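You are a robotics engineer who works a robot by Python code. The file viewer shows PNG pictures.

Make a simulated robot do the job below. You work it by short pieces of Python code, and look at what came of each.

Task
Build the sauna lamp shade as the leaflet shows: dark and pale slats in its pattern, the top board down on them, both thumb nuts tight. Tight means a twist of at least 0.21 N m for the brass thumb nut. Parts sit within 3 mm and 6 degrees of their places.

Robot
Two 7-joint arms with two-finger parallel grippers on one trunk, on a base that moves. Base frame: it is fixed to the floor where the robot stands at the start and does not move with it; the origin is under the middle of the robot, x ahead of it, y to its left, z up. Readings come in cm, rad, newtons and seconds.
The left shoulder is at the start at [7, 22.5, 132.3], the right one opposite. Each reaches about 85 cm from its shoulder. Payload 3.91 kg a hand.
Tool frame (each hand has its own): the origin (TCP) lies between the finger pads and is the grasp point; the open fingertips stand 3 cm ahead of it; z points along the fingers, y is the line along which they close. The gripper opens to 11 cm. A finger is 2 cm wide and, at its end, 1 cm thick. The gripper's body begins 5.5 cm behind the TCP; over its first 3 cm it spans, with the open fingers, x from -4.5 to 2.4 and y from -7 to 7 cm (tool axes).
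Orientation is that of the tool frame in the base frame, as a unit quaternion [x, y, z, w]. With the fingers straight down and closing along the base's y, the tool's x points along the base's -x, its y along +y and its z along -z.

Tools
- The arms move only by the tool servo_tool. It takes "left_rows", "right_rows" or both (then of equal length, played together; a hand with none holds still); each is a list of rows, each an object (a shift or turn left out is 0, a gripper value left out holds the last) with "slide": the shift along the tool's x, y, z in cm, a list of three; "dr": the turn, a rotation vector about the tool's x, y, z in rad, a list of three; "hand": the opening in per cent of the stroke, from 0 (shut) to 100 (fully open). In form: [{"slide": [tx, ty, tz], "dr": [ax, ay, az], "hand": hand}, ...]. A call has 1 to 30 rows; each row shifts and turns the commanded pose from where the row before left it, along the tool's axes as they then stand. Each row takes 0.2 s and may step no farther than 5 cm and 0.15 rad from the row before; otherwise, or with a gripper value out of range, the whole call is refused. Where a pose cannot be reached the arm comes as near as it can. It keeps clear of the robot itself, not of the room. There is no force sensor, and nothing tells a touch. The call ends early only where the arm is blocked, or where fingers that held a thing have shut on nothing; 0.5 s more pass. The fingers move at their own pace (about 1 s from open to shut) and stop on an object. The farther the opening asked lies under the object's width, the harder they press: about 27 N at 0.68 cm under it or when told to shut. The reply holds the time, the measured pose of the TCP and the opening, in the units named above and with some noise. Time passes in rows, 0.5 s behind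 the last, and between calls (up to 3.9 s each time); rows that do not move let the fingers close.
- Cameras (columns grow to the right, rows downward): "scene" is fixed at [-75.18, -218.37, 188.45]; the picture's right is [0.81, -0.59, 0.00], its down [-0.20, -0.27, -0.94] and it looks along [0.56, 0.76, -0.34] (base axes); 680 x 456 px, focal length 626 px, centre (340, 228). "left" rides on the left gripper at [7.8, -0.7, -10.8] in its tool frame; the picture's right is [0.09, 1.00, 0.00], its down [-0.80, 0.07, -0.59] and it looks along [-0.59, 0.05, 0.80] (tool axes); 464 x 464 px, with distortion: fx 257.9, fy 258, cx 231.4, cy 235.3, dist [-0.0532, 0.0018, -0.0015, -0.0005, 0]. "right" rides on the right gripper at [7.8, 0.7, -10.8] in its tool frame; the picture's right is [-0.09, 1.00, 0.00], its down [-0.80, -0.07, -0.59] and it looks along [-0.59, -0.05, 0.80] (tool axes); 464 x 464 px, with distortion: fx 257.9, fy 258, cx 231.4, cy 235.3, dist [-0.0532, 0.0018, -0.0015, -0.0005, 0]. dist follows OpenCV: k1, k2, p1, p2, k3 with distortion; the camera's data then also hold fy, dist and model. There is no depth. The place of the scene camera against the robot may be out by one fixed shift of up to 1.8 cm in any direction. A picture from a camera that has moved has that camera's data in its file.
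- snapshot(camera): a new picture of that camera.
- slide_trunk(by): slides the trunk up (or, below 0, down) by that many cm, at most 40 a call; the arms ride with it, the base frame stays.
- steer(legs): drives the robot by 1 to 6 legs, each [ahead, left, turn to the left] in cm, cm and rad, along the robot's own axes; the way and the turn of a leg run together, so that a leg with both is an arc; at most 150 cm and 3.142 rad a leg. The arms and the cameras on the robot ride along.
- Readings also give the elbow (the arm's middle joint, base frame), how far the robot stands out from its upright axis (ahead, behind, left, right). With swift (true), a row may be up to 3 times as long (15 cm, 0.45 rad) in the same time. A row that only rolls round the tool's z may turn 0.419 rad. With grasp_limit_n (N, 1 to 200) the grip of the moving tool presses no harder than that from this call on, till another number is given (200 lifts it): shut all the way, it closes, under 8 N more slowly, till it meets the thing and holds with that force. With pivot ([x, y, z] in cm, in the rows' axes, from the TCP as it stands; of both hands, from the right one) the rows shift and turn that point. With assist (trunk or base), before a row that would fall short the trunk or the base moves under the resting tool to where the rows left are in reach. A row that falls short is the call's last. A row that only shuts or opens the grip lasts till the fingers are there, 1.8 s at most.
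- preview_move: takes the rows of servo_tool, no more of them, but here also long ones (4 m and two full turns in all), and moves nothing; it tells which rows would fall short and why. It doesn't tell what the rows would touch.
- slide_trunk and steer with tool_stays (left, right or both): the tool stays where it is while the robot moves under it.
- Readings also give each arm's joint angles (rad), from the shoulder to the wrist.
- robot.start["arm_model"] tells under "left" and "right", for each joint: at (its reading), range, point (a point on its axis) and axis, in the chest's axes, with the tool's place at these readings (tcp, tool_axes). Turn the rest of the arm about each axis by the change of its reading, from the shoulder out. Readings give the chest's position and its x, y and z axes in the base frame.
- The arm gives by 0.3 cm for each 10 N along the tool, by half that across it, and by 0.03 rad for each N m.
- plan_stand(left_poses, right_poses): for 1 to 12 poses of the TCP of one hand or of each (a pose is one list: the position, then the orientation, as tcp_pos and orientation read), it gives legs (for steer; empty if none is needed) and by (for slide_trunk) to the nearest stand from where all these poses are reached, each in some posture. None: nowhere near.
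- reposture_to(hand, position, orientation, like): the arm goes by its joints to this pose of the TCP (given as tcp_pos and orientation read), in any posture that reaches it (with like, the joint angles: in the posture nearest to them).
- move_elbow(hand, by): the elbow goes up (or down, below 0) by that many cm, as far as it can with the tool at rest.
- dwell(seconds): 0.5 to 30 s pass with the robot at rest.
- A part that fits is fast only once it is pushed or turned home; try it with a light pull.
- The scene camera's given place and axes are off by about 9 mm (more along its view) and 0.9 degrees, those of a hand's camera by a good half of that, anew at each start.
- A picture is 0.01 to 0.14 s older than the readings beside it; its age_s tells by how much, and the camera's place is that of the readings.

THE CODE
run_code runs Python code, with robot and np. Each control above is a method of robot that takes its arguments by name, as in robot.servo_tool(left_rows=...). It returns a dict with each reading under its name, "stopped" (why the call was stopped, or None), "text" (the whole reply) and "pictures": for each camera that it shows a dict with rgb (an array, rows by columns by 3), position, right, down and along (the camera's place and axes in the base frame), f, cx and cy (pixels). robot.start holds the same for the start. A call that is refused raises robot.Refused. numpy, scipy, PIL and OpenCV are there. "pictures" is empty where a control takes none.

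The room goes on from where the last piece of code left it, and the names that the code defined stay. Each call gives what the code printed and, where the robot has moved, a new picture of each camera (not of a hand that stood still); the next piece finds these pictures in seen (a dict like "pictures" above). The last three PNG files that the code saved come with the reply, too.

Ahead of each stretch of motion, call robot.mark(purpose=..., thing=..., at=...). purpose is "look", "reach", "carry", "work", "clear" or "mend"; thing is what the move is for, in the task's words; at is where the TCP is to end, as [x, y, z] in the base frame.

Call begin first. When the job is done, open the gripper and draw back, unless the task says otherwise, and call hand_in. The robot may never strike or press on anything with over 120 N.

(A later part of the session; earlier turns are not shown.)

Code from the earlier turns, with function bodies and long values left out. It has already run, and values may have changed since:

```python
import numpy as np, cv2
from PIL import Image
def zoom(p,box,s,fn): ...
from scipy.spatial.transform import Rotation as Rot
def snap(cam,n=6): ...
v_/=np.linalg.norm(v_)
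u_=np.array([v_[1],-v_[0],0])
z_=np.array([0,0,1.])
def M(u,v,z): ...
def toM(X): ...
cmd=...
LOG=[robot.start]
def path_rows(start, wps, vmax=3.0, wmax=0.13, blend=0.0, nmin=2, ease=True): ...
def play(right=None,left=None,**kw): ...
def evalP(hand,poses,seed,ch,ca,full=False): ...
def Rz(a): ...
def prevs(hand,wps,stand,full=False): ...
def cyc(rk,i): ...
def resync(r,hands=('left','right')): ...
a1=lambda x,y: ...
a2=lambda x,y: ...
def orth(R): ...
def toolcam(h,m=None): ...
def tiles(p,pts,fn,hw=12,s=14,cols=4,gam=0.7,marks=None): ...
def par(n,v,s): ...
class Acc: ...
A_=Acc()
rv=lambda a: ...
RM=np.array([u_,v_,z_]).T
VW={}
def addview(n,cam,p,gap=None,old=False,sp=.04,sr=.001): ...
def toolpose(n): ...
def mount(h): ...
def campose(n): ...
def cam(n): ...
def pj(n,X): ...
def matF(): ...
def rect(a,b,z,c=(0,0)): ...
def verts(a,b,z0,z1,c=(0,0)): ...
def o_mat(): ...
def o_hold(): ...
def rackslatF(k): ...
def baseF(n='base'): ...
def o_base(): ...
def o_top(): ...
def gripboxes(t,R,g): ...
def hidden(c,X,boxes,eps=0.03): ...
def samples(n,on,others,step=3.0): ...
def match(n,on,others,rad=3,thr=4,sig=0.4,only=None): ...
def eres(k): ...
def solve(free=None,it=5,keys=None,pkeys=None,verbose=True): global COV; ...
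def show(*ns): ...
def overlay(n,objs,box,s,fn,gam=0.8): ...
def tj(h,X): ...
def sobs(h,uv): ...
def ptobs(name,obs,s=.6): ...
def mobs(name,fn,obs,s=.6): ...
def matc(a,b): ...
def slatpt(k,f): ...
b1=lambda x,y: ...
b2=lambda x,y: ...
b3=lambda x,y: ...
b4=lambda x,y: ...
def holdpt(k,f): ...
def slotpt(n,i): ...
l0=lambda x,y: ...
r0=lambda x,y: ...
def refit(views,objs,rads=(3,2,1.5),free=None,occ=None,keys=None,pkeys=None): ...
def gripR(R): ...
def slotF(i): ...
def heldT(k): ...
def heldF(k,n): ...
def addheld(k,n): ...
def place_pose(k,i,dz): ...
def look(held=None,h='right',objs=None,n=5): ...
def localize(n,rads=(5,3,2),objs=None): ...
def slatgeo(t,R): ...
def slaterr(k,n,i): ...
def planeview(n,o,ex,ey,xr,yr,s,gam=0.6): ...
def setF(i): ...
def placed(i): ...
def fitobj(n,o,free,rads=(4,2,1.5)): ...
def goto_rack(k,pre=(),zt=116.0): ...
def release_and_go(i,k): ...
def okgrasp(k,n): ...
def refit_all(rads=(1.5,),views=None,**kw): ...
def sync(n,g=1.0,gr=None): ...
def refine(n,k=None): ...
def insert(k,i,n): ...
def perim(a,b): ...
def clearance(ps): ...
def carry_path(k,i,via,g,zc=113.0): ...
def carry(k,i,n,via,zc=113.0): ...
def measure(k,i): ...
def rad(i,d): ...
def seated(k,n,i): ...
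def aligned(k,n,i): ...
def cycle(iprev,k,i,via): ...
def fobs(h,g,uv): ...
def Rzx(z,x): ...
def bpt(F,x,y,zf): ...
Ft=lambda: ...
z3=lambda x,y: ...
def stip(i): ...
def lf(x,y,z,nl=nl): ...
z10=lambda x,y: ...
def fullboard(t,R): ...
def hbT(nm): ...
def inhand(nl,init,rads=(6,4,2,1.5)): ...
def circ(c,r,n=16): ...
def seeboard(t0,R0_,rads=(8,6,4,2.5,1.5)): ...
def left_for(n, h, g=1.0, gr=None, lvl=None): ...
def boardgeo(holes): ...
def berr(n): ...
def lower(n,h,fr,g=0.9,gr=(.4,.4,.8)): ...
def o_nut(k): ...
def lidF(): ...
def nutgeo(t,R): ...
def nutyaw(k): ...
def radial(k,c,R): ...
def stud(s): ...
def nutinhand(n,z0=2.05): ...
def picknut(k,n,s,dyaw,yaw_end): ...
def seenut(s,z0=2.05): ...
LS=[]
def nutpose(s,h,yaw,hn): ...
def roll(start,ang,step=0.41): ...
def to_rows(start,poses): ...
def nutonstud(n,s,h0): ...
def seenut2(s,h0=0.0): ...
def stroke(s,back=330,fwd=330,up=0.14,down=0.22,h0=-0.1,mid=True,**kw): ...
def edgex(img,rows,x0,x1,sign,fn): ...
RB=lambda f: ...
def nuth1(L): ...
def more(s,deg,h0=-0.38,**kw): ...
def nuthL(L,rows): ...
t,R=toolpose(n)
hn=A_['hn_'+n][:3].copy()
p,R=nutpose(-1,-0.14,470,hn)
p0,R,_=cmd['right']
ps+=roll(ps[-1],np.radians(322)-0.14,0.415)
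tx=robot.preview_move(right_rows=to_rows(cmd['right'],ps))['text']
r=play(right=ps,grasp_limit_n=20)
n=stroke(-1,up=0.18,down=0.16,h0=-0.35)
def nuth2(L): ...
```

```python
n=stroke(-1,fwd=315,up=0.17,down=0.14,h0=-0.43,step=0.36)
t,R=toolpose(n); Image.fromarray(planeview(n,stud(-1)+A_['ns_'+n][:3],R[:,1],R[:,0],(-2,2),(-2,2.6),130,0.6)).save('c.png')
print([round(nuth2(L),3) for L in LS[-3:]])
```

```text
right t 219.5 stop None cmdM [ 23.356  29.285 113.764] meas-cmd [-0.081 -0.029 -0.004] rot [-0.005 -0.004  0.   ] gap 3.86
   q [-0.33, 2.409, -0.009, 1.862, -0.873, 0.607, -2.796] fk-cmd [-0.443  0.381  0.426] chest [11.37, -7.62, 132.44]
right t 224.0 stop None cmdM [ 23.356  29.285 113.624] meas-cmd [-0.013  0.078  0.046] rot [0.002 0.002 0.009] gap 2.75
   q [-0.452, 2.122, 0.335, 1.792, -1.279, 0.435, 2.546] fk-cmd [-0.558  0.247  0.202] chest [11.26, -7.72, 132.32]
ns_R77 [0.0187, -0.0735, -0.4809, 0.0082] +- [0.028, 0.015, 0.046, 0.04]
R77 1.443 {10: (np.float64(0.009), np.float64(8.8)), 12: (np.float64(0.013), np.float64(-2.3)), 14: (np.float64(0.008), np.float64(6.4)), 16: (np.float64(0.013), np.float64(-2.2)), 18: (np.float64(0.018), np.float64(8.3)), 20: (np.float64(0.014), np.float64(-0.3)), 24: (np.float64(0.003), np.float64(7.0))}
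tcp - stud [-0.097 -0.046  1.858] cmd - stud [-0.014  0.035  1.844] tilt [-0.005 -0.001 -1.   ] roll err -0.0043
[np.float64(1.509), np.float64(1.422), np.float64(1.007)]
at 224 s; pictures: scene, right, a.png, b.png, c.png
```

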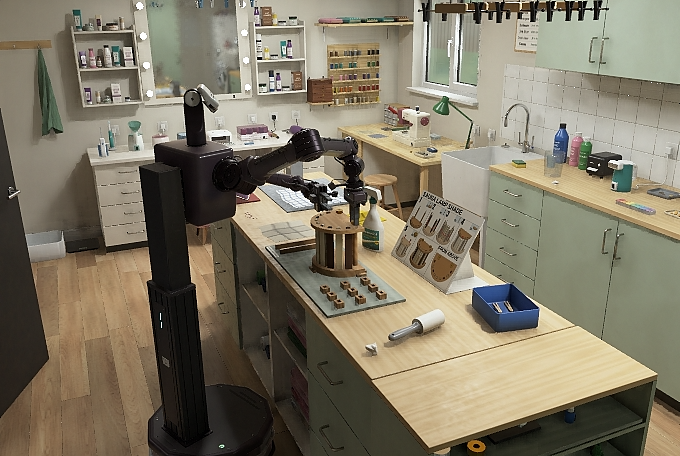

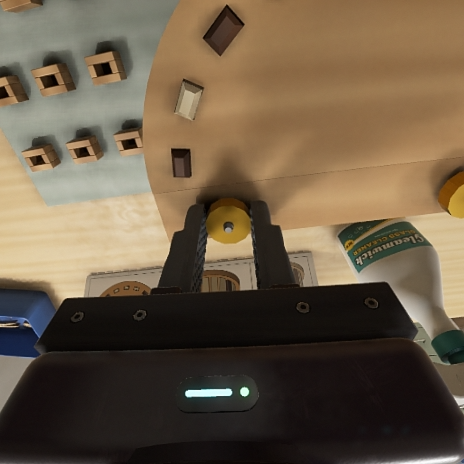

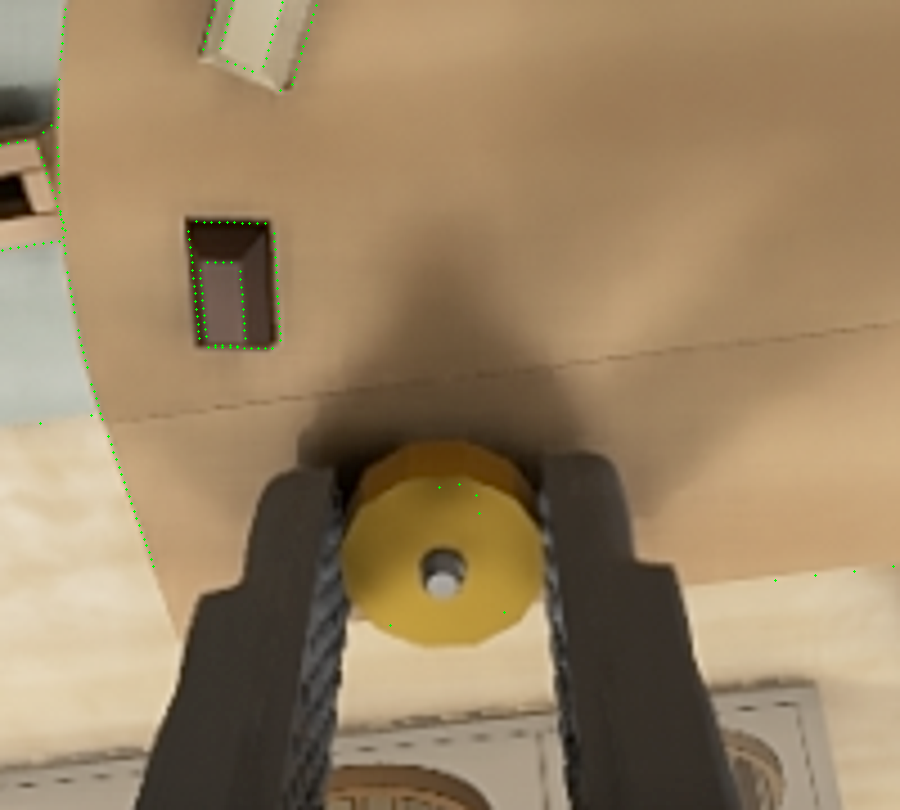

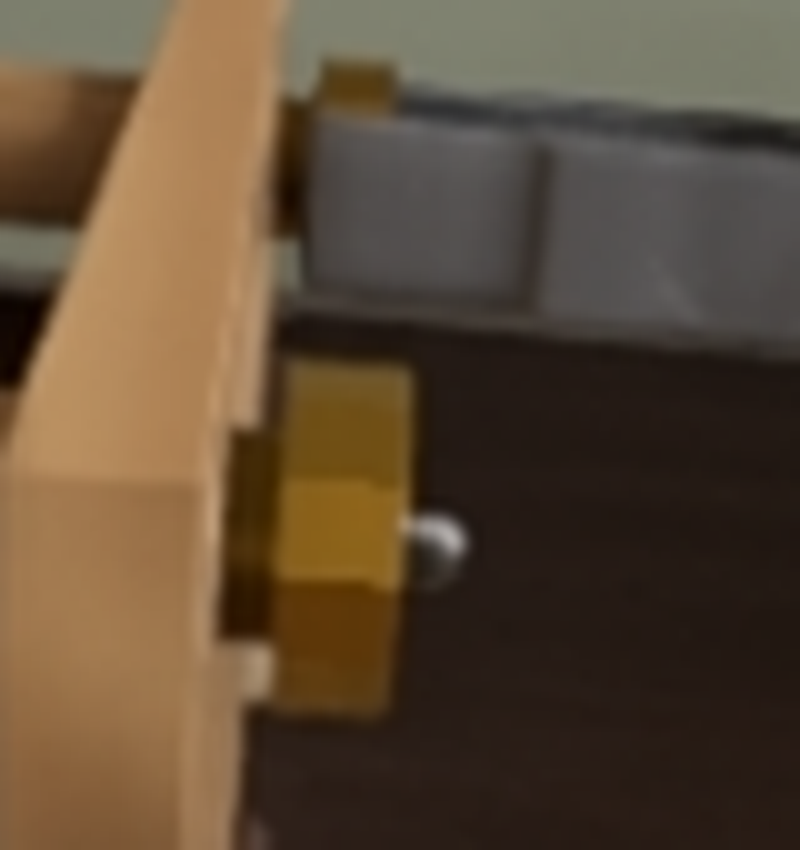

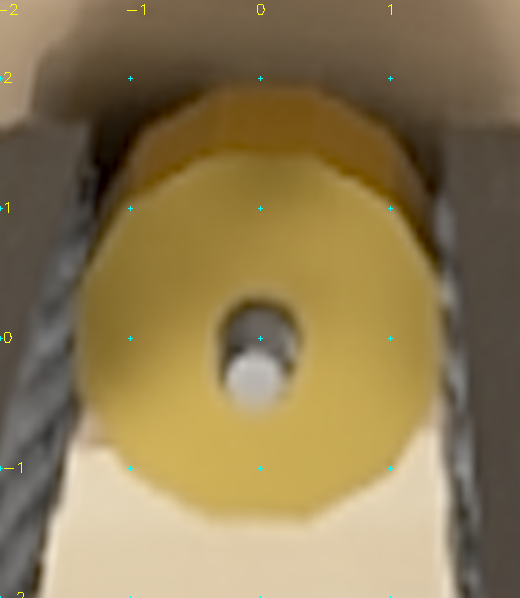

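```python
n=stroke(-1,back=300,fwd=195,up=0.13,down=0.1,h0=-0.5,step=0.28)
t,R=toolpose(n); Image.fromarray(planeview(n,stud(-1)+A_['ns_'+n][:3],R[:,1],R[:,0],(-2,2),(-2,2.6),130,0.6)).save('c.png')
```

```text
right t 227.8 stop None cmdM [ 23.356  29.285 113.754] meas-cmd [0.055 0.236 0.066] rot [-0.     0.003 -0.004] gap 3.85
   q [-0.342, 2.377, 0.024, 1.847, -0.925, 0.6, -2.562] fk-cmd [-0.319  0.233  0.268] chest [11.46, -7.71, 132.34]
right t 232.0 stop None cmdM [ 23.356  29.285 113.654] meas-cmd [-0.066  0.087  0.066] rot [0.    0.    0.002] gap 2.77
   q [-0.431, 2.149, 0.293, 1.799, -1.243, 0.456, 0.721] fk-cmd [-0.423  0.265  0.242] chest [11.41, -7.73, 132.38]
ns_R78 [-0.0555, 0.0338, -0.5009, 0.0288] +- [0.015, 0.031, 0.049, 0.047]
R78 1.451 {10: (np.float64(0.026), np.float64(9.6)), 12: (np.float64(0.03), np.float64(-2.5)), 14: (np.float64(0.002), np.float64(-10.2)), 16: (np.float64(0.02), np.float64(6.8)), 18: (np.float64(0.008), np.float64(-3.7)), 20: (np.float64(0.011), np.float64(-4.4)), 24: (np.float64(0.009), np.float64(-5.4))}
tcp - stud [-0.077  0.067  1.813] cmd - stud [-0.014  0.035  1.874] tilt [-0.007 -0.    -1.   ] roll err -0.0008
at 232 s; pictures: scene, right, a.png, b.png, c.png
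```

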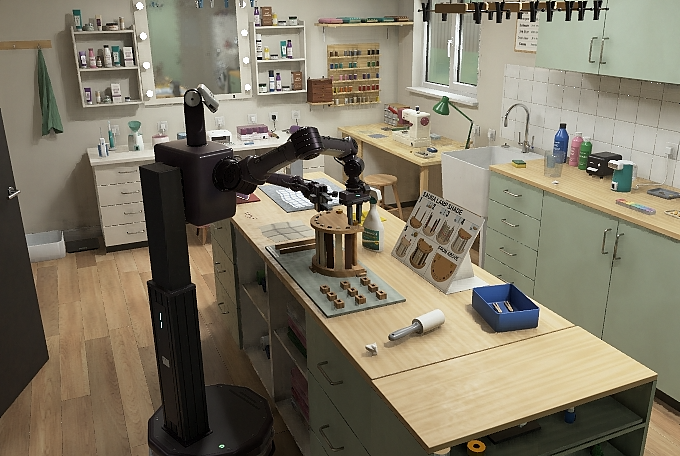

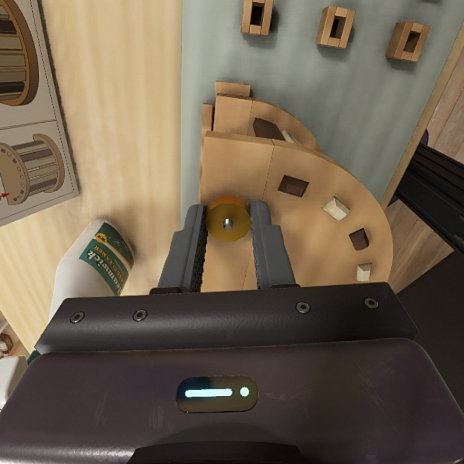

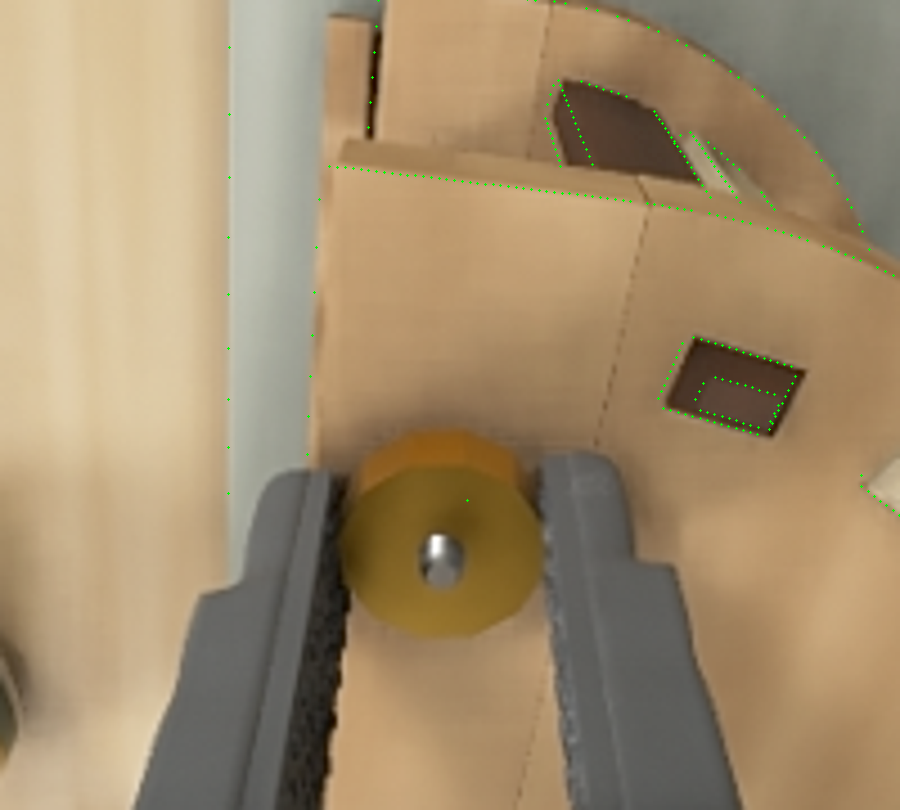

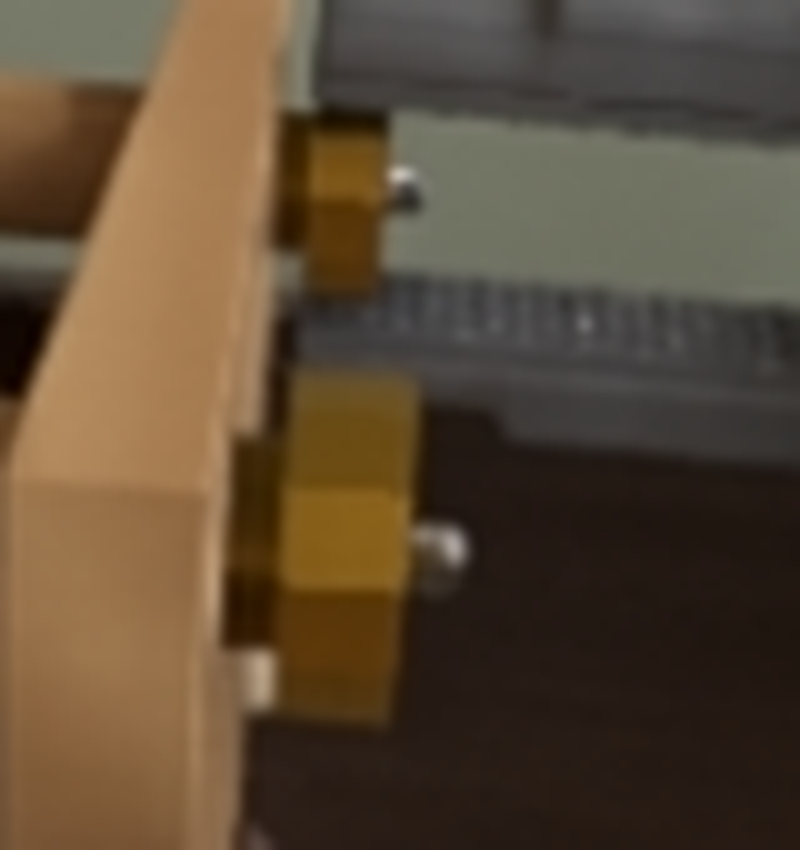

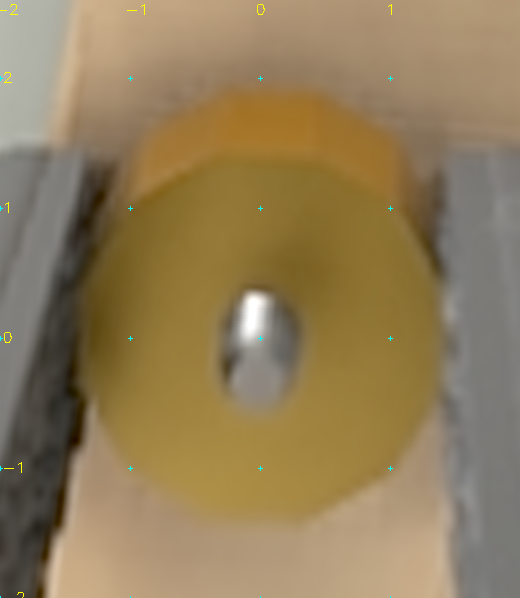

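```python
r=play(right=roll(cmd['right'],np.radians(42),0.13),grasp_limit_n=200); n=seenut2(-1,-0.48); NT2=n
t,R=toolpose(n); Image.fromarray(planeview(n,stud(-1)+A_['ns_'+n][:3],R[:,1],R[:,0],(-2,2),(-2,2.6),130,0.6)).save('c.png')
```

```text
right t 233.6 stop None cmdM [ 23.356  29.285 113.654] meas-cmd [-0.054  0.079 -0.024] rot [ 0.     0.    -0.001] gap 2.8
   q [-0.429, 2.149, 0.291, 1.798, -1.241, 0.459, 1.447] fk-cmd [-0.365  0.318  0.272] chest [11.46, -7.7, 132.38]
ns_R79 [0.0031, 0.0201, -0.4792, -0.1121] +- [0.022, 0.022, 0.046, 0.04]
R79 1.437 {10: (np.float64(0.013), np.float64(1.7)), 12: (np.float64(0.009), np.float64(-10.1)), 14: (np.float64(0.022), np.float64(-3.9)), 16: (np.float64(0.011), np.float64(10.0)), 18: (np.float64(0.013), np.float64(6.2)), 20: (np.float64(0.012), np.float64(-2.0)), 24: (np.float64(0.008), np.float64(0.9))}
tcp - stud [0.038 0.082 1.899] cmd - stud [-0.014  0.035  1.874] tilt [-0.005  0.002 -1.   ] roll err -0.0171
at 234 s; pictures: scene, right, a.png, b.png, c.png
```

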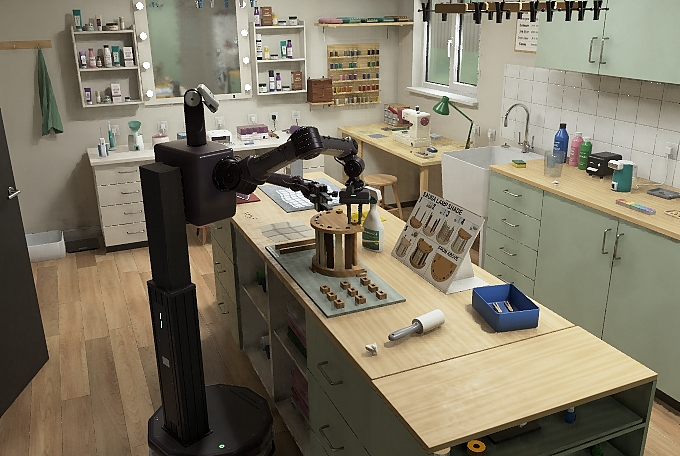

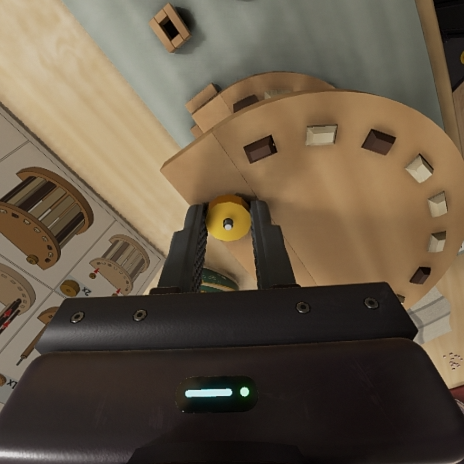

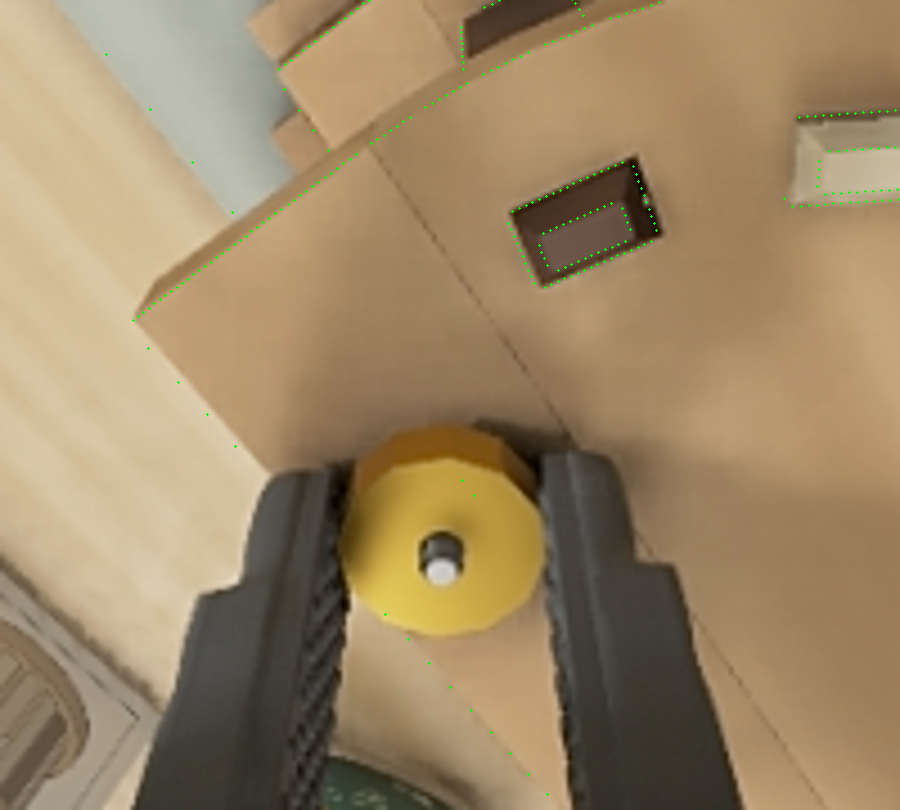

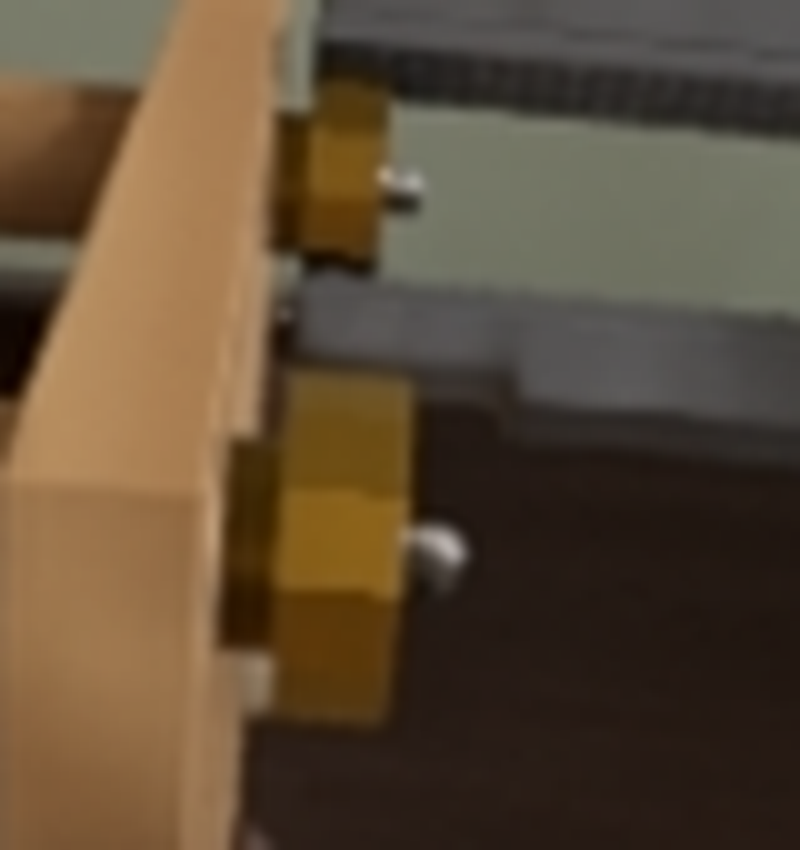

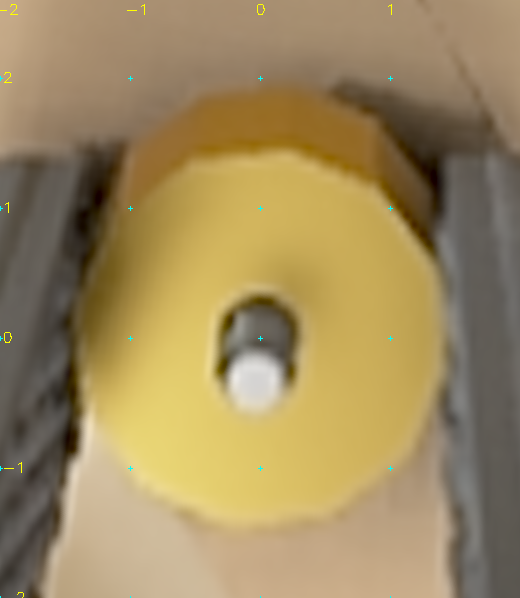

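```python
for h in ('left','right'):
    print(h, toM(cmd[h][0]), cmd[h][2]); print(np.round(cmd[h][1],3))
```

```text
left [ 23.499  54.98  111.195] 26.0
[[ 0.974  0.005 -0.227]
 [-0.227  0.005 -0.974]
 [-0.004  1.     0.006]]
right [ 23.356  29.285 113.654] 0.0
[[-0.695 -0.719  0.   ]
 [-0.719  0.695  0.   ]
 [ 0.     0.    -1.   ]]
at 234 s; pictures: none, as the robot has not moved
```

```python
p0,R,_=cmd['right']
pr_end=p0+np.array([0,0,11.0])-2.0*u_-4.0*v_
robot.mark(purpose='clear',thing='brass thumb nut',at=[float(x) for x in pr_end])
r=play(right=[(p0,R,35.)])
n=seenut2(-1,-0.48)
print(n, Rot.from_matrix(toolpose(NT2)[1].T@toolpose(n)[1]).as_rotvec())
pl,Rl,hl=cmd['left']
psl=path_rows(cmd['left'],[(M(21.4,63,113.5),Rl,hl)],vmax=2.0)
psr=path_rows(cmd['right'],[(p0+np.array([0,0,5.0]),R,35.),(pr_end,R,50.)],vmax=2.5,blend=1.0)
print(robot.preview_move(left_rows=to_rows(cmd['left'],psl))['text'])
print(robot.preview_move(right_rows=to_rows(cmd['right'],psr))['text'])
```

```text
right t 234.5 stop None cmdM [ 23.356  29.285 113.654] meas-cmd [ 0.001  0.061 -0.054] rot [ 0.001 -0.002  0.004] gap 3.9
   q [-0.429, 2.147, 0.291, 1.799, -1.241, 0.454, 1.457] fk-cmd [-0.31   0.223  0.187] chest [11.49, -7.75, 132.37]
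ns_R80 [0.0316, -0.0068, -0.4351, -0.1231] +- [0.019, 0.017, 0.04, 0.031]
R80 1.43 {10: (np.float64(0.004), np.float64(4.7)), 12: (np.float64(0.023), np.float64(-7.5)), 14: (np.float64(0.003), np.float64(3.7)), 16: (np.float64(0.003), np.float64(-6.6)), 18: (np.float64(0.002), np.float64(5.5)), 20: (np.float64(0.002), np.float64(-8.0)), 24: (np.float64(0.004), np.float64(-0.4))}
tcp - stud [0.078 0.032 1.89 ] cmd - stud [-0.014  0.035  1.874] tilt [-0.002  0.002 -1.   ] roll err -0.0068
R80 [ 0.003 -0.002  0.01 ]
every row is in reach
every row is in reach
at 235 s; pictures: scene, right, a.png, b.png
```

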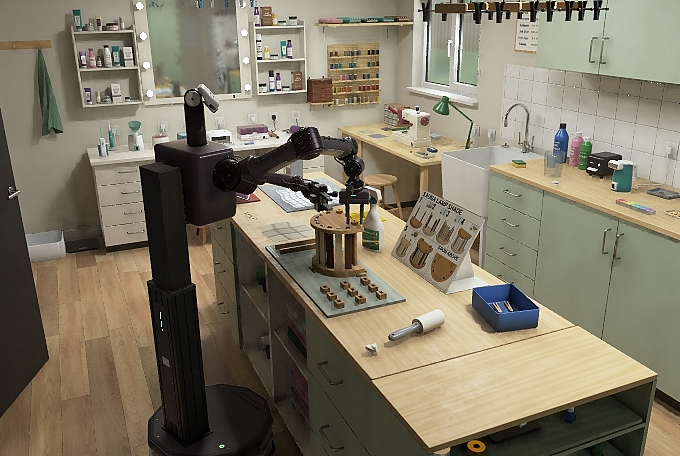

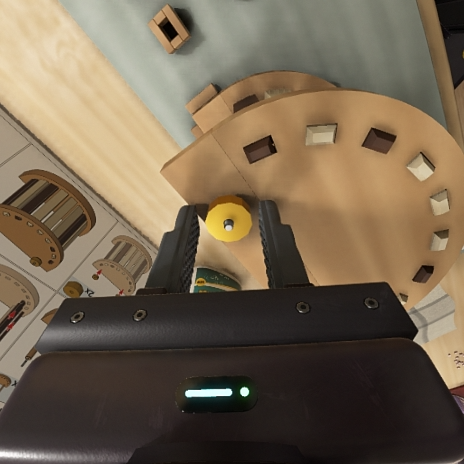

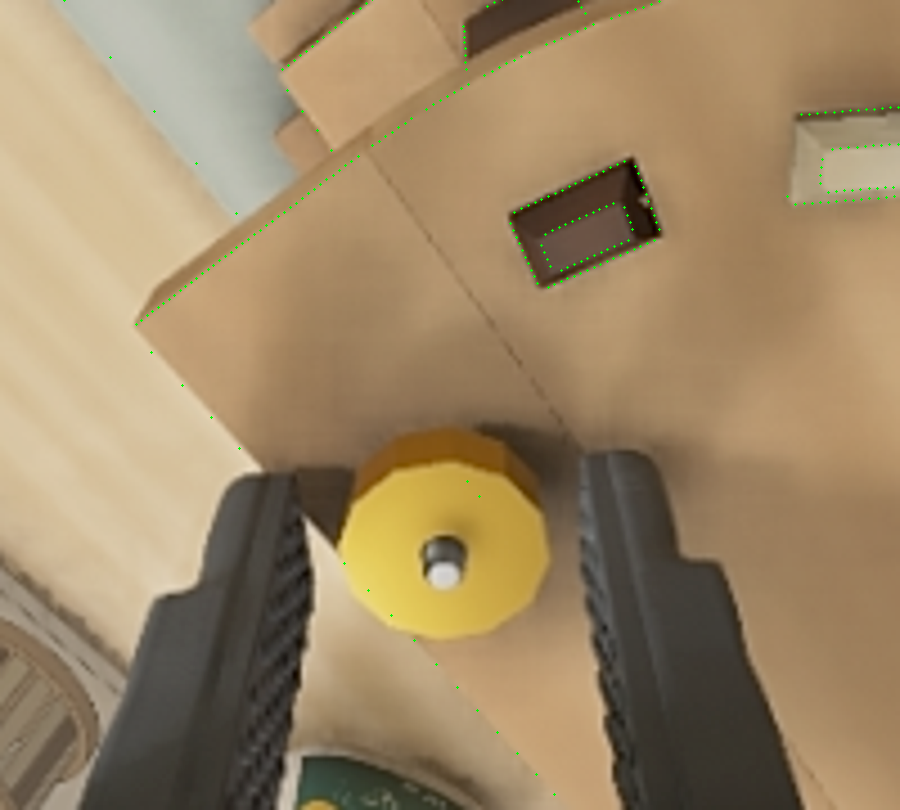

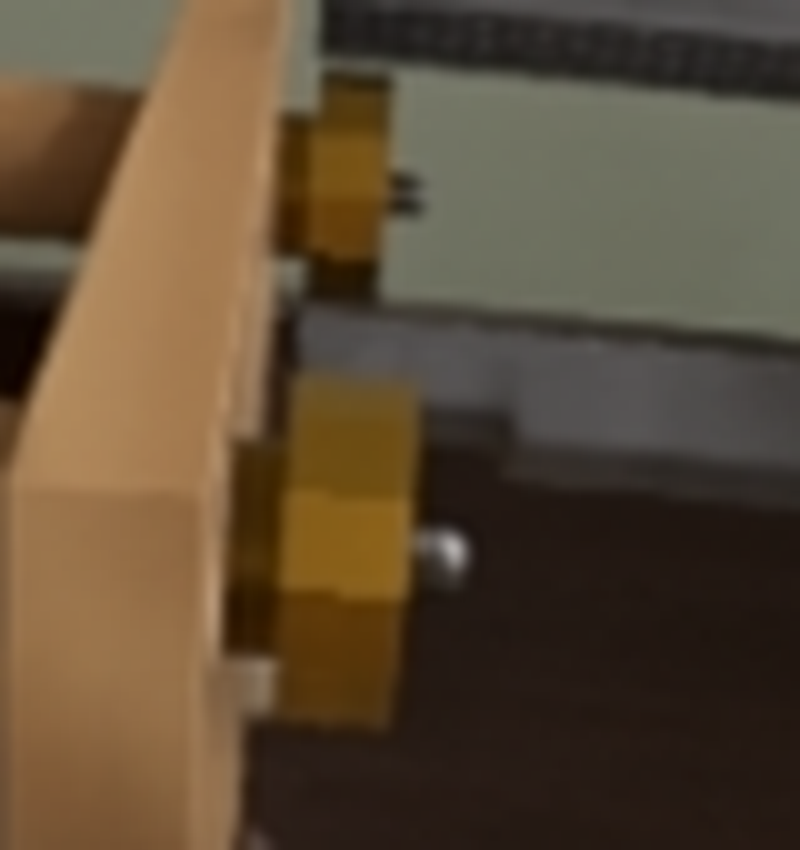

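```python
for r_ in LOG[-10:]:
    c=r_['cmd']['right']; Rr=c[1]
    yaw=np.degrees(np.arctan2(Rr[1,0],Rr[0,0]))
    keys=[k for k in r_ if k not in('pictures','text','cmd')]
    print(round(r_.get('time',0),1) if 'time' in r_ else keys, np.round(toM(c[0]),2), round(yaw,1), c[2])
print(LOG[-2]['text']); print(LOG[-1]['text'])
```

```text
202.8 [ 23.36  29.29 113.77] 118.0 35.0
207.2 [ 23.36  29.29 113.57] 148.0 0.0
211.1 [ 23.36  29.29 113.75] 118.0 35.0
215.6 [ 23.36  29.29 113.59] 148.0 0.0
219.5 [ 23.36  29.29 113.76] 118.0 35.0
224.0 [ 23.36  29.29 113.62] 163.0 0.0
227.8 [ 23.36  29.29 113.75] 103.0 35.0
232.0 [ 23.36  29.29 113.65] -92.0 0.0
233.6 [ 23.36  29.29 113.65] -134.0 0.0
234.5 [ 23.36  29.29 113.65] -134.0 35.0
time: 233.6
left_tcp_pos: [67.0, -16.56, 111.68]
left_orientation: [0.702, -0.081, -0.081, 0.703]
left_finger_gap: 2.88
left_joint angles: [1.253, 0.061, -1.6, 0.812, -0.255, 1.189, -0.55]
left_elbow: [42.09, 20.39, 123.36]
right_tcp_pos: [61.46, -41.87, 113.63]
right_orientation: [-0.391, 0.92, 0.0, 0.0]
right_finger_gap: 2.8
right_joint angles: [-0.429, 2.149, 0.291, 1.798, -1.241, 0.459, 1.447]
right_elbow: [34.4, -51.6, 146.78]
right joints allow a turn about the tool's z of: [1.571, -4.712]
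trunk travel left (down, up): [-81.9, 12.1]
robot x, y, heading: [10.83, -7.55, 0.168]
stands out: [68.4, 26.5, 29.1, 55.3]
chest position: [11.46, -7.7, 132.38]
chest axes: [[0.9861, 0.1663, -0.0042], [-0.1663, 0.9861, 0.0016], [0.0044, -0.0009, 1.0]]
time: 234.5
left_tcp_pos: [67.0, -16.61, 111.68]
left_orientation: [0.701, -0.082, -0.082, 0.703]
left_finger_gap: 2.88
left_joint angles: [1.253, 0.063, -1.6, 0.813, -0.255, 1.189, -0.55]
left_elbow: [42.2, 20.35, 122.98]
right_tcp_pos: [61.51, -41.9, 113.6]
right_orientation: [-0.389, 0.921, 0.0, 0.001]
right_finger_gap: 3.9
right_joint angles: [-0.429, 2.147, 0.291, 1.799, -1.241, 0.454, 1.457]
right_elbow: [34.23, -51.65, 147.05]
right joints allow a turn about the tool's z of: [1.571, -4.712]
trunk travel left (down, up): [-81.9, 12.1]
robot x, y, heading: [10.83, -7.55, 0.168]
stands out: [68.4, 26.5, 29.1, 55.4]
chest position: [11.49, -7.75, 132.37]
chest axes: [[0.9861, 0.1661, -0.0044], [-0.1661, 0.9861, 0.002], [0.0047, -0.0012, 1.0]]
at 235 s; pictures: none, as the robot has not moved
```

```python
print(NT2)
from PIL import Image
ims=[]
for nn in ['R77','R78','R79','R80']:
    t,R_=toolpose(nn); print(nn,'yaw',np.degrees(np.arctan2(R_[1,0],R_[0,0])).round(2))
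    nutonstud(nn,-1,-0.48 if nn!='R77' else -0.3)
    V=VW[nn]; print([k for k in V])
for r_ in LOG[-4:]:
    print(r_['time'], r_['right_finger_gap'], r_['right_joint angles'])
```

```text
R79
R77 yaw 163.25
ns_R77 [0.017, -0.073, -0.478, 0.0058] +- [0.028, 0.015, 0.046, 0.04]
R77 1.443 {10: (np.float64(0.009), np.float64(8.9)), 12: (np.float64(0.013), np.float64(-2.3)), 14: (np.float64(0.008), np.float64(6.4)), 16: (np.float64(0.013), np.float64(-2.1)), 18: (np.float64(0.018), np.float64(8.4)), 20: (np.float64(0.013), np.float64(-0.2)), 24: (np.float64(0.003), np.float64(6.9))}
['cam', 'p', 'gap', 'old', 'img', 'Rt', 't', 'objs', 'extra', 'spl']
R78 yaw -91.95
ns_R78 [-0.0555, 0.0335, -0.5003, 0.0288] +- [0.015, 0.031, 0.049, 0.047]
R78 1.451 {10: (np.float64(0.026), np.float64(9.6)), 12: (np.float64(0.03), np.float64(-2.5)), 14: (np.float64(0.002), np.float64(-10.4)), 16: (np.float64(0.02), np.float64(6.8)), 18: (np.float64(0.008), np.float64(-3.7)), 20: (np.float64(0.011), np.float64(-4.4)), 24: (np.float64(0.009), np.float64(-5.4))}
['cam', 'p', 'gap', 'old', 'img', 'Rt', 't', 'objs', 'extra', 'spl']
R79 yaw -133.02
ns_R79 [0.0031, 0.0201, -0.4792, -0.1121] +- [0.022, 0.022, 0.046, 0.04]
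R79 1.437 {10: (np.float64(0.013), np.float64(1.7)), 12: (np.float64(0.009), np.float64(-10.1)), 14: (np.float64(0.022), np.float64(-3.9)), 16: (np.float64(0.011), np.float64(10.0)), 18: (np.float64(0.013), np.float64(6.2)), 20: (np.float64(0.012), np.float64(-2.0)), 24: (np.float64(0.008), np.float64(0.9))}
['cam', 'p', 'gap', 'old', 'img', 'Rt', 't', 'objs', 'extra', 'spl']
R80 yaw -133.61
ns_R80 [0.0316, -0.0068, -0.4351, -0.1231] +- [0.019, 0.017, 0.04, 0.031]
R80 1.43 {10: (np.float64(0.004), np.float64(4.7)), 12: (np.float64(0.023), np.float64(-7.5)), 14: (np.float64(0.003), np.float64(3.7)), 16: (np.float64(0.003), np.float64(-6.6)), 18: (np.float64(0.002), np.float64(5.5)), 20: (np.float64(0.002), np.float64(-8.0)), 24: (np.float64(0.004), np.float64(-0.4))}
['cam', 'p', 'gap', 'old', 'img', 'Rt', 't', 'objs', 'extra', 'spl']
227.8 3.85 [-0.342, 2.377, 0.024, 1.847, -0.925, 0.6, -2.562]
232.0 2.77 [-0.431, 2.149, 0.293, 1.799, -1.243, 0.456, 0.721]
233.6 2.8 [-0.429, 2.149, 0.291, 1.798, -1.241, 0.459, 1.447]
234.5 3.9 [-0.429, 2.147, 0.291, 1.799, -1.241, 0.454, 1.457]
at 235 s; pictures: none, as the robot has not moved
```

```python
prev=None
for r_ in LOG[-24:]:
    c=r_['cmd']['right']; Rr=c[1]
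    yaw=np.degrees(np.arctan2(Rr[1,0],Rr[0,0]))
    Rm=Rot.from_quat(r_['right_orientation']).as_matrix()
    print(r_['time'], np.round(toM(c[0]),2), round(yaw,1), c[2], 'gap',r_['right_finger_gap'],'q7',r_['right_joint angles'][6],'q7+yaw',round((r_['right_joint angles'][6]+np.radians(yaw))%(2*np.pi),3),'roll',Rot.from_matrix(Rr.T@Rm).as_rotvec().round(4))
W=Image.new('RGB',(1500,900))
for i,L in enumerate(LS[-6:]):
    im=Image.fromarray(np.asarray(L['rgb'])).crop((212,94,250,128)).resize((500,450),Image.BICUBIC)
    W.paste(im,((i%3)*500,(i//3)*450))
W.save('a.png')
W=Image.new('RGB',(1400,1400))
for i,nn in enumerate(['R77','R78','R79','R80']):
    im=Image.fromarray(np.asarray(VW[nn]['p']['rgb'])).crop((194,185,264,255)).resize((700,700),Image.BICUBIC)
    W.paste(im,((i%2)*700,(i//2)*700))
W.save('b.png')
```

```text
165.2 [ 23.5   44.26 113.73] 133.6 35.0 gap 3.84 q7 -2.847 q7+yaw 5.768 roll [-0.002  0.001 -0.004]
168.6 [ 23.5   44.26 113.57] -31.4 0.0 gap 2.76 q7 -0.021 q7+yaw 5.714 roll [ 0.001 -0.004  0.001]
170.0 [ 23.5   44.26 113.57] -106.4 0.0 gap 2.76 q7 1.293 q7+yaw 5.719 roll [ 0.001 -0.002  0.   ]
171.5 [ 23.5   44.26 113.57] 178.6 0.0 gap 2.76 q7 2.597 q7+yaw 5.714 roll [-0.002 -0.006 -0.002]
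175.4 [ 23.5   44.26 113.71] 118.6 35.0 gap 3.85 q7 -2.578 q7+yaw 5.775 roll [-0.005 -0.004 -0.001]
177.8 [ 23.5   44.26 113.61] 43.6 0.0 gap 2.74 q7 -1.326 q7+yaw 5.718 roll [-0.002 -0.001  0.003]
179.1 [ 23.5   44.26 113.61] -31.4 0.0 gap 2.74 q7 -0.019 q7+yaw 5.716 roll [-0.003 -0.001  0.003]
180.7 [ 23.5   44.26 113.61] -106.4 0.0 gap 2.84 q7 1.286 q7+yaw 5.712 roll [ 0.     0.003 -0.004]
181.9 [ 23.5   44.26 113.61] -130.4 0.0 gap 2.79 q7 1.696 q7+yaw 5.703 roll [-0.002  0.004 -0.012]
182.6 [ 23.5   44.26 113.61] -130.4 35.0 gap 3.84 q7 1.707 q7+yaw 5.714 roll [0.001 0.003 0.001]
187.5 [17.42 15.4  96.52] -18.0 38.0 gap 4.16 q7 -0.878 q7+yaw 5.091 roll [0.    0.002 0.001]
193.6 [ 23.37  29.25 115.88] 110.0 0.0 gap 2.74 q7 -2.697 q7+yaw 5.506 roll [-0.004  0.001  0.001]
195.3 [ 23.34  29.34 113.69] 110.0 0.0 gap 2.74 q7 -2.677 q7+yaw 5.526 roll [-0.003 -0.001  0.001]
198.6 [ 23.36  29.29 113.61] 148.0 0.0 gap 2.77 q7 2.806 q7+yaw 5.389 roll [ 0.006 -0.002  0.003]
202.8 [ 23.36  29.29 113.77] 118.0 35.0 gap 3.86 q7 -2.808 q7+yaw 5.535 roll [-0.001 -0.002 -0.007]
207.2 [ 23.36  29.29 113.57] 148.0 0.0 gap 2.75 q7 2.791 q7+yaw 5.374 roll [ 0.003 -0.005  0.001]
211.1 [ 23.36  29.29 113.75] 118.0 35.0 gap 3.85 q7 -2.801 q7+yaw 5.542 roll [-0.004  0.     0.   ]
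215.6 [ 23.36  29.29 113.59] 148.0 0.0 gap 2.76 q7 2.805 q7+yaw 5.388 roll [ 0.002 -0.001  0.003]
219.5 [ 23.36  29.29 113.76] 118.0 35.0 gap 3.86 q7 -2.796 q7+yaw 5.547 roll [-0.005 -0.004  0.   ]
224.0 [ 23.36  29.29 113.62] 163.0 0.0 gap 2.75 q7 2.546 q7+yaw 5.391 roll [0.002 0.002 0.009]
227.8 [ 23.36  29.29 113.75] 103.0 35.0 gap 3.85 q7 -2.562 q7+yaw 5.519 roll [-0.     0.003 -0.004]
232.0 [ 23.36  29.29 113.65] -92.0 0.0 gap 2.77 q7 0.721 q7+yaw 5.398 roll [0.    0.    0.002]
233.6 [ 23.36  29.29 113.65] -134.0 0.0 gap 2.8 q7 1.447 q7+yaw 5.391 roll [ 0.     0.    -0.001]
234.5 [ 23.36  29.29 113.65] -134.0 35.0 gap 3.9 q7 1.457 q7+yaw 5.401 roll [ 0.001 -0.002  0.004]
at 235 s; pictures: a.png, b.png
```

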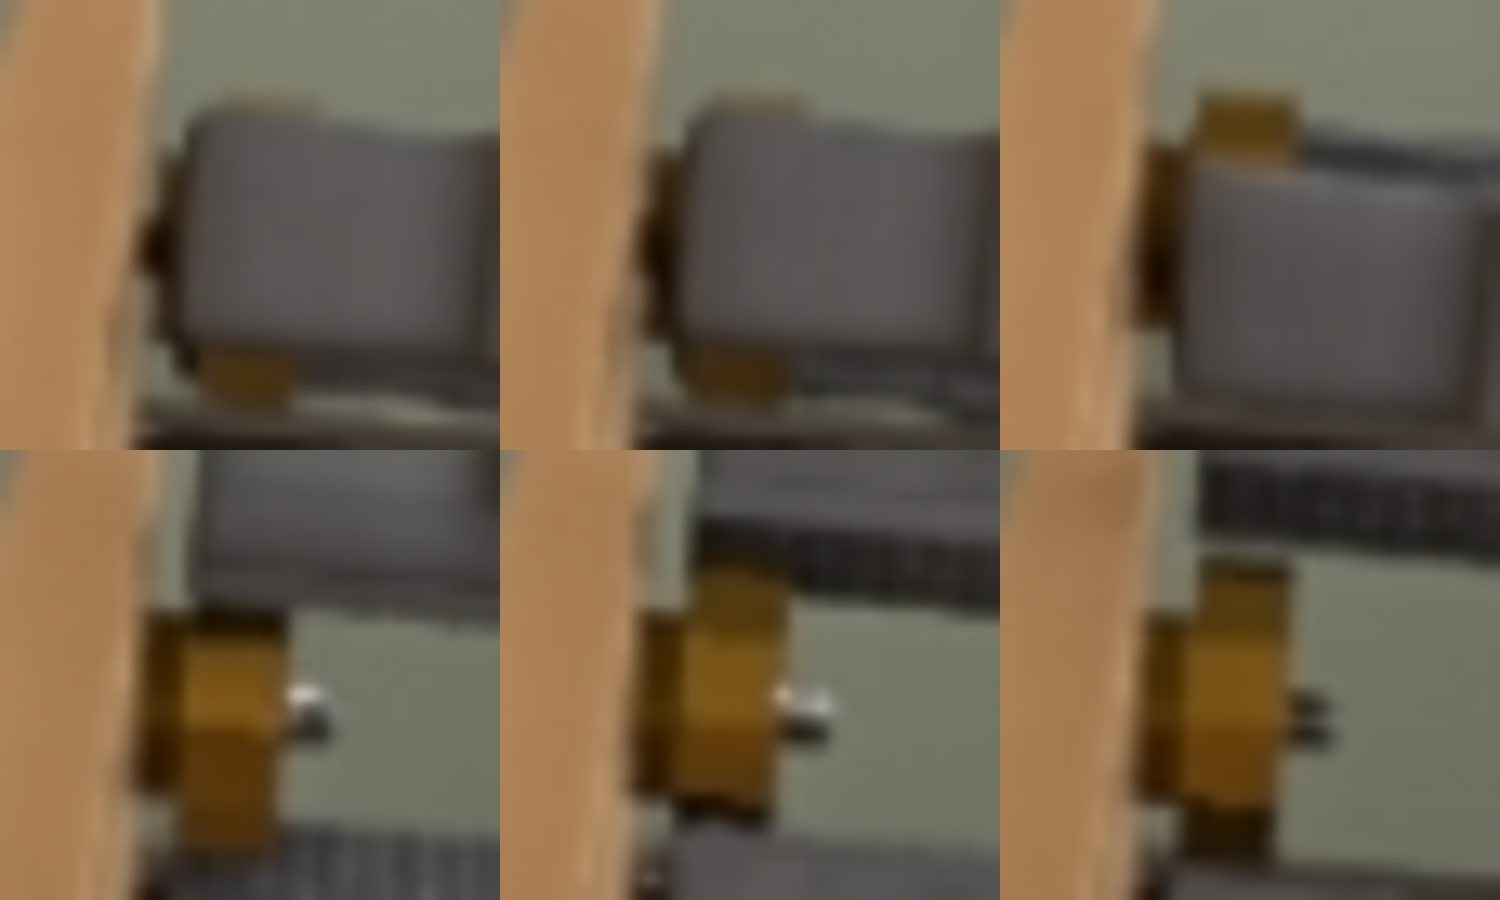

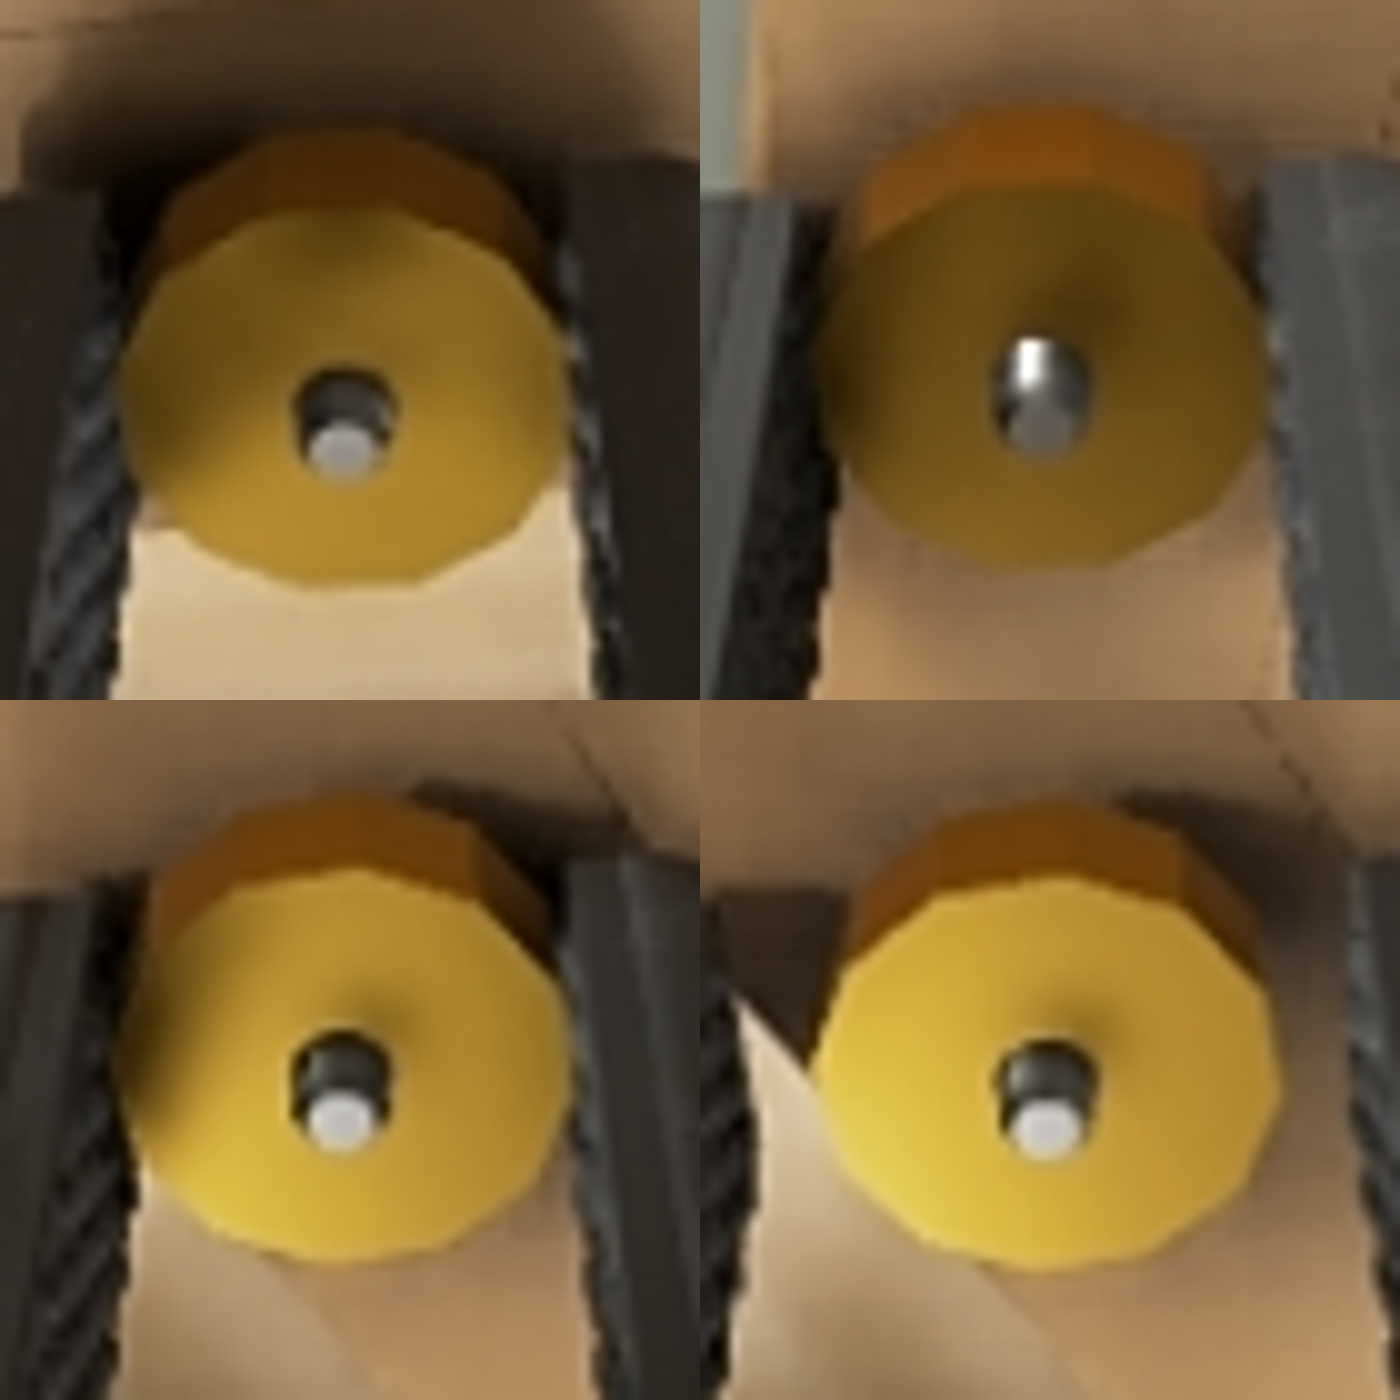

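```python
robot.mark(purpose='clear',thing='sauna lamp shade',at=[float(x) for x in pr_end])
psl=path_rows(cmd['left'],[(M(21.4,63,113.5),Rl,45.)],vmax=1.7)
psr=path_rows(cmd['right'],[(p0+np.array([0,0,5.0]),R,35.),(pr_end,R,50.)],vmax=2.5,blend=1.0)
print(len(psl),len(psr))
r=play(right=psr,left=psl)
S=snap('scene'); zoom(S,(270,170,420,320),6,'a.png')
```

```text
7 7
right t 236.4 stop None cmdM [ 21.356  25.285 124.654] meas-cmd [0.028 0.059 0.026] rot [-0.002 -0.005  0.002] gap 5.37
   q [-0.066, 2.368, 0.021, 1.778, -1.285, 0.757, 1.3] fk-cmd [-0.349  0.222  0.351] chest [11.45, -7.71, 132.35]
left t 236.4 stop None cmdM [ 21.4  63.  113.5] meas-cmd [-0.074  0.281  0.33 ] rot [ 0.003  0.    -0.003] gap 4.78
   q [1.292, 0.293, -1.578, 1.0, -0.297, 1.232, -0.543] fk-cmd [-0.492  0.333  0.659] chest [11.45, -7.71, 132.35]
at 236 s; pictures: scene, right, left, a.png
```

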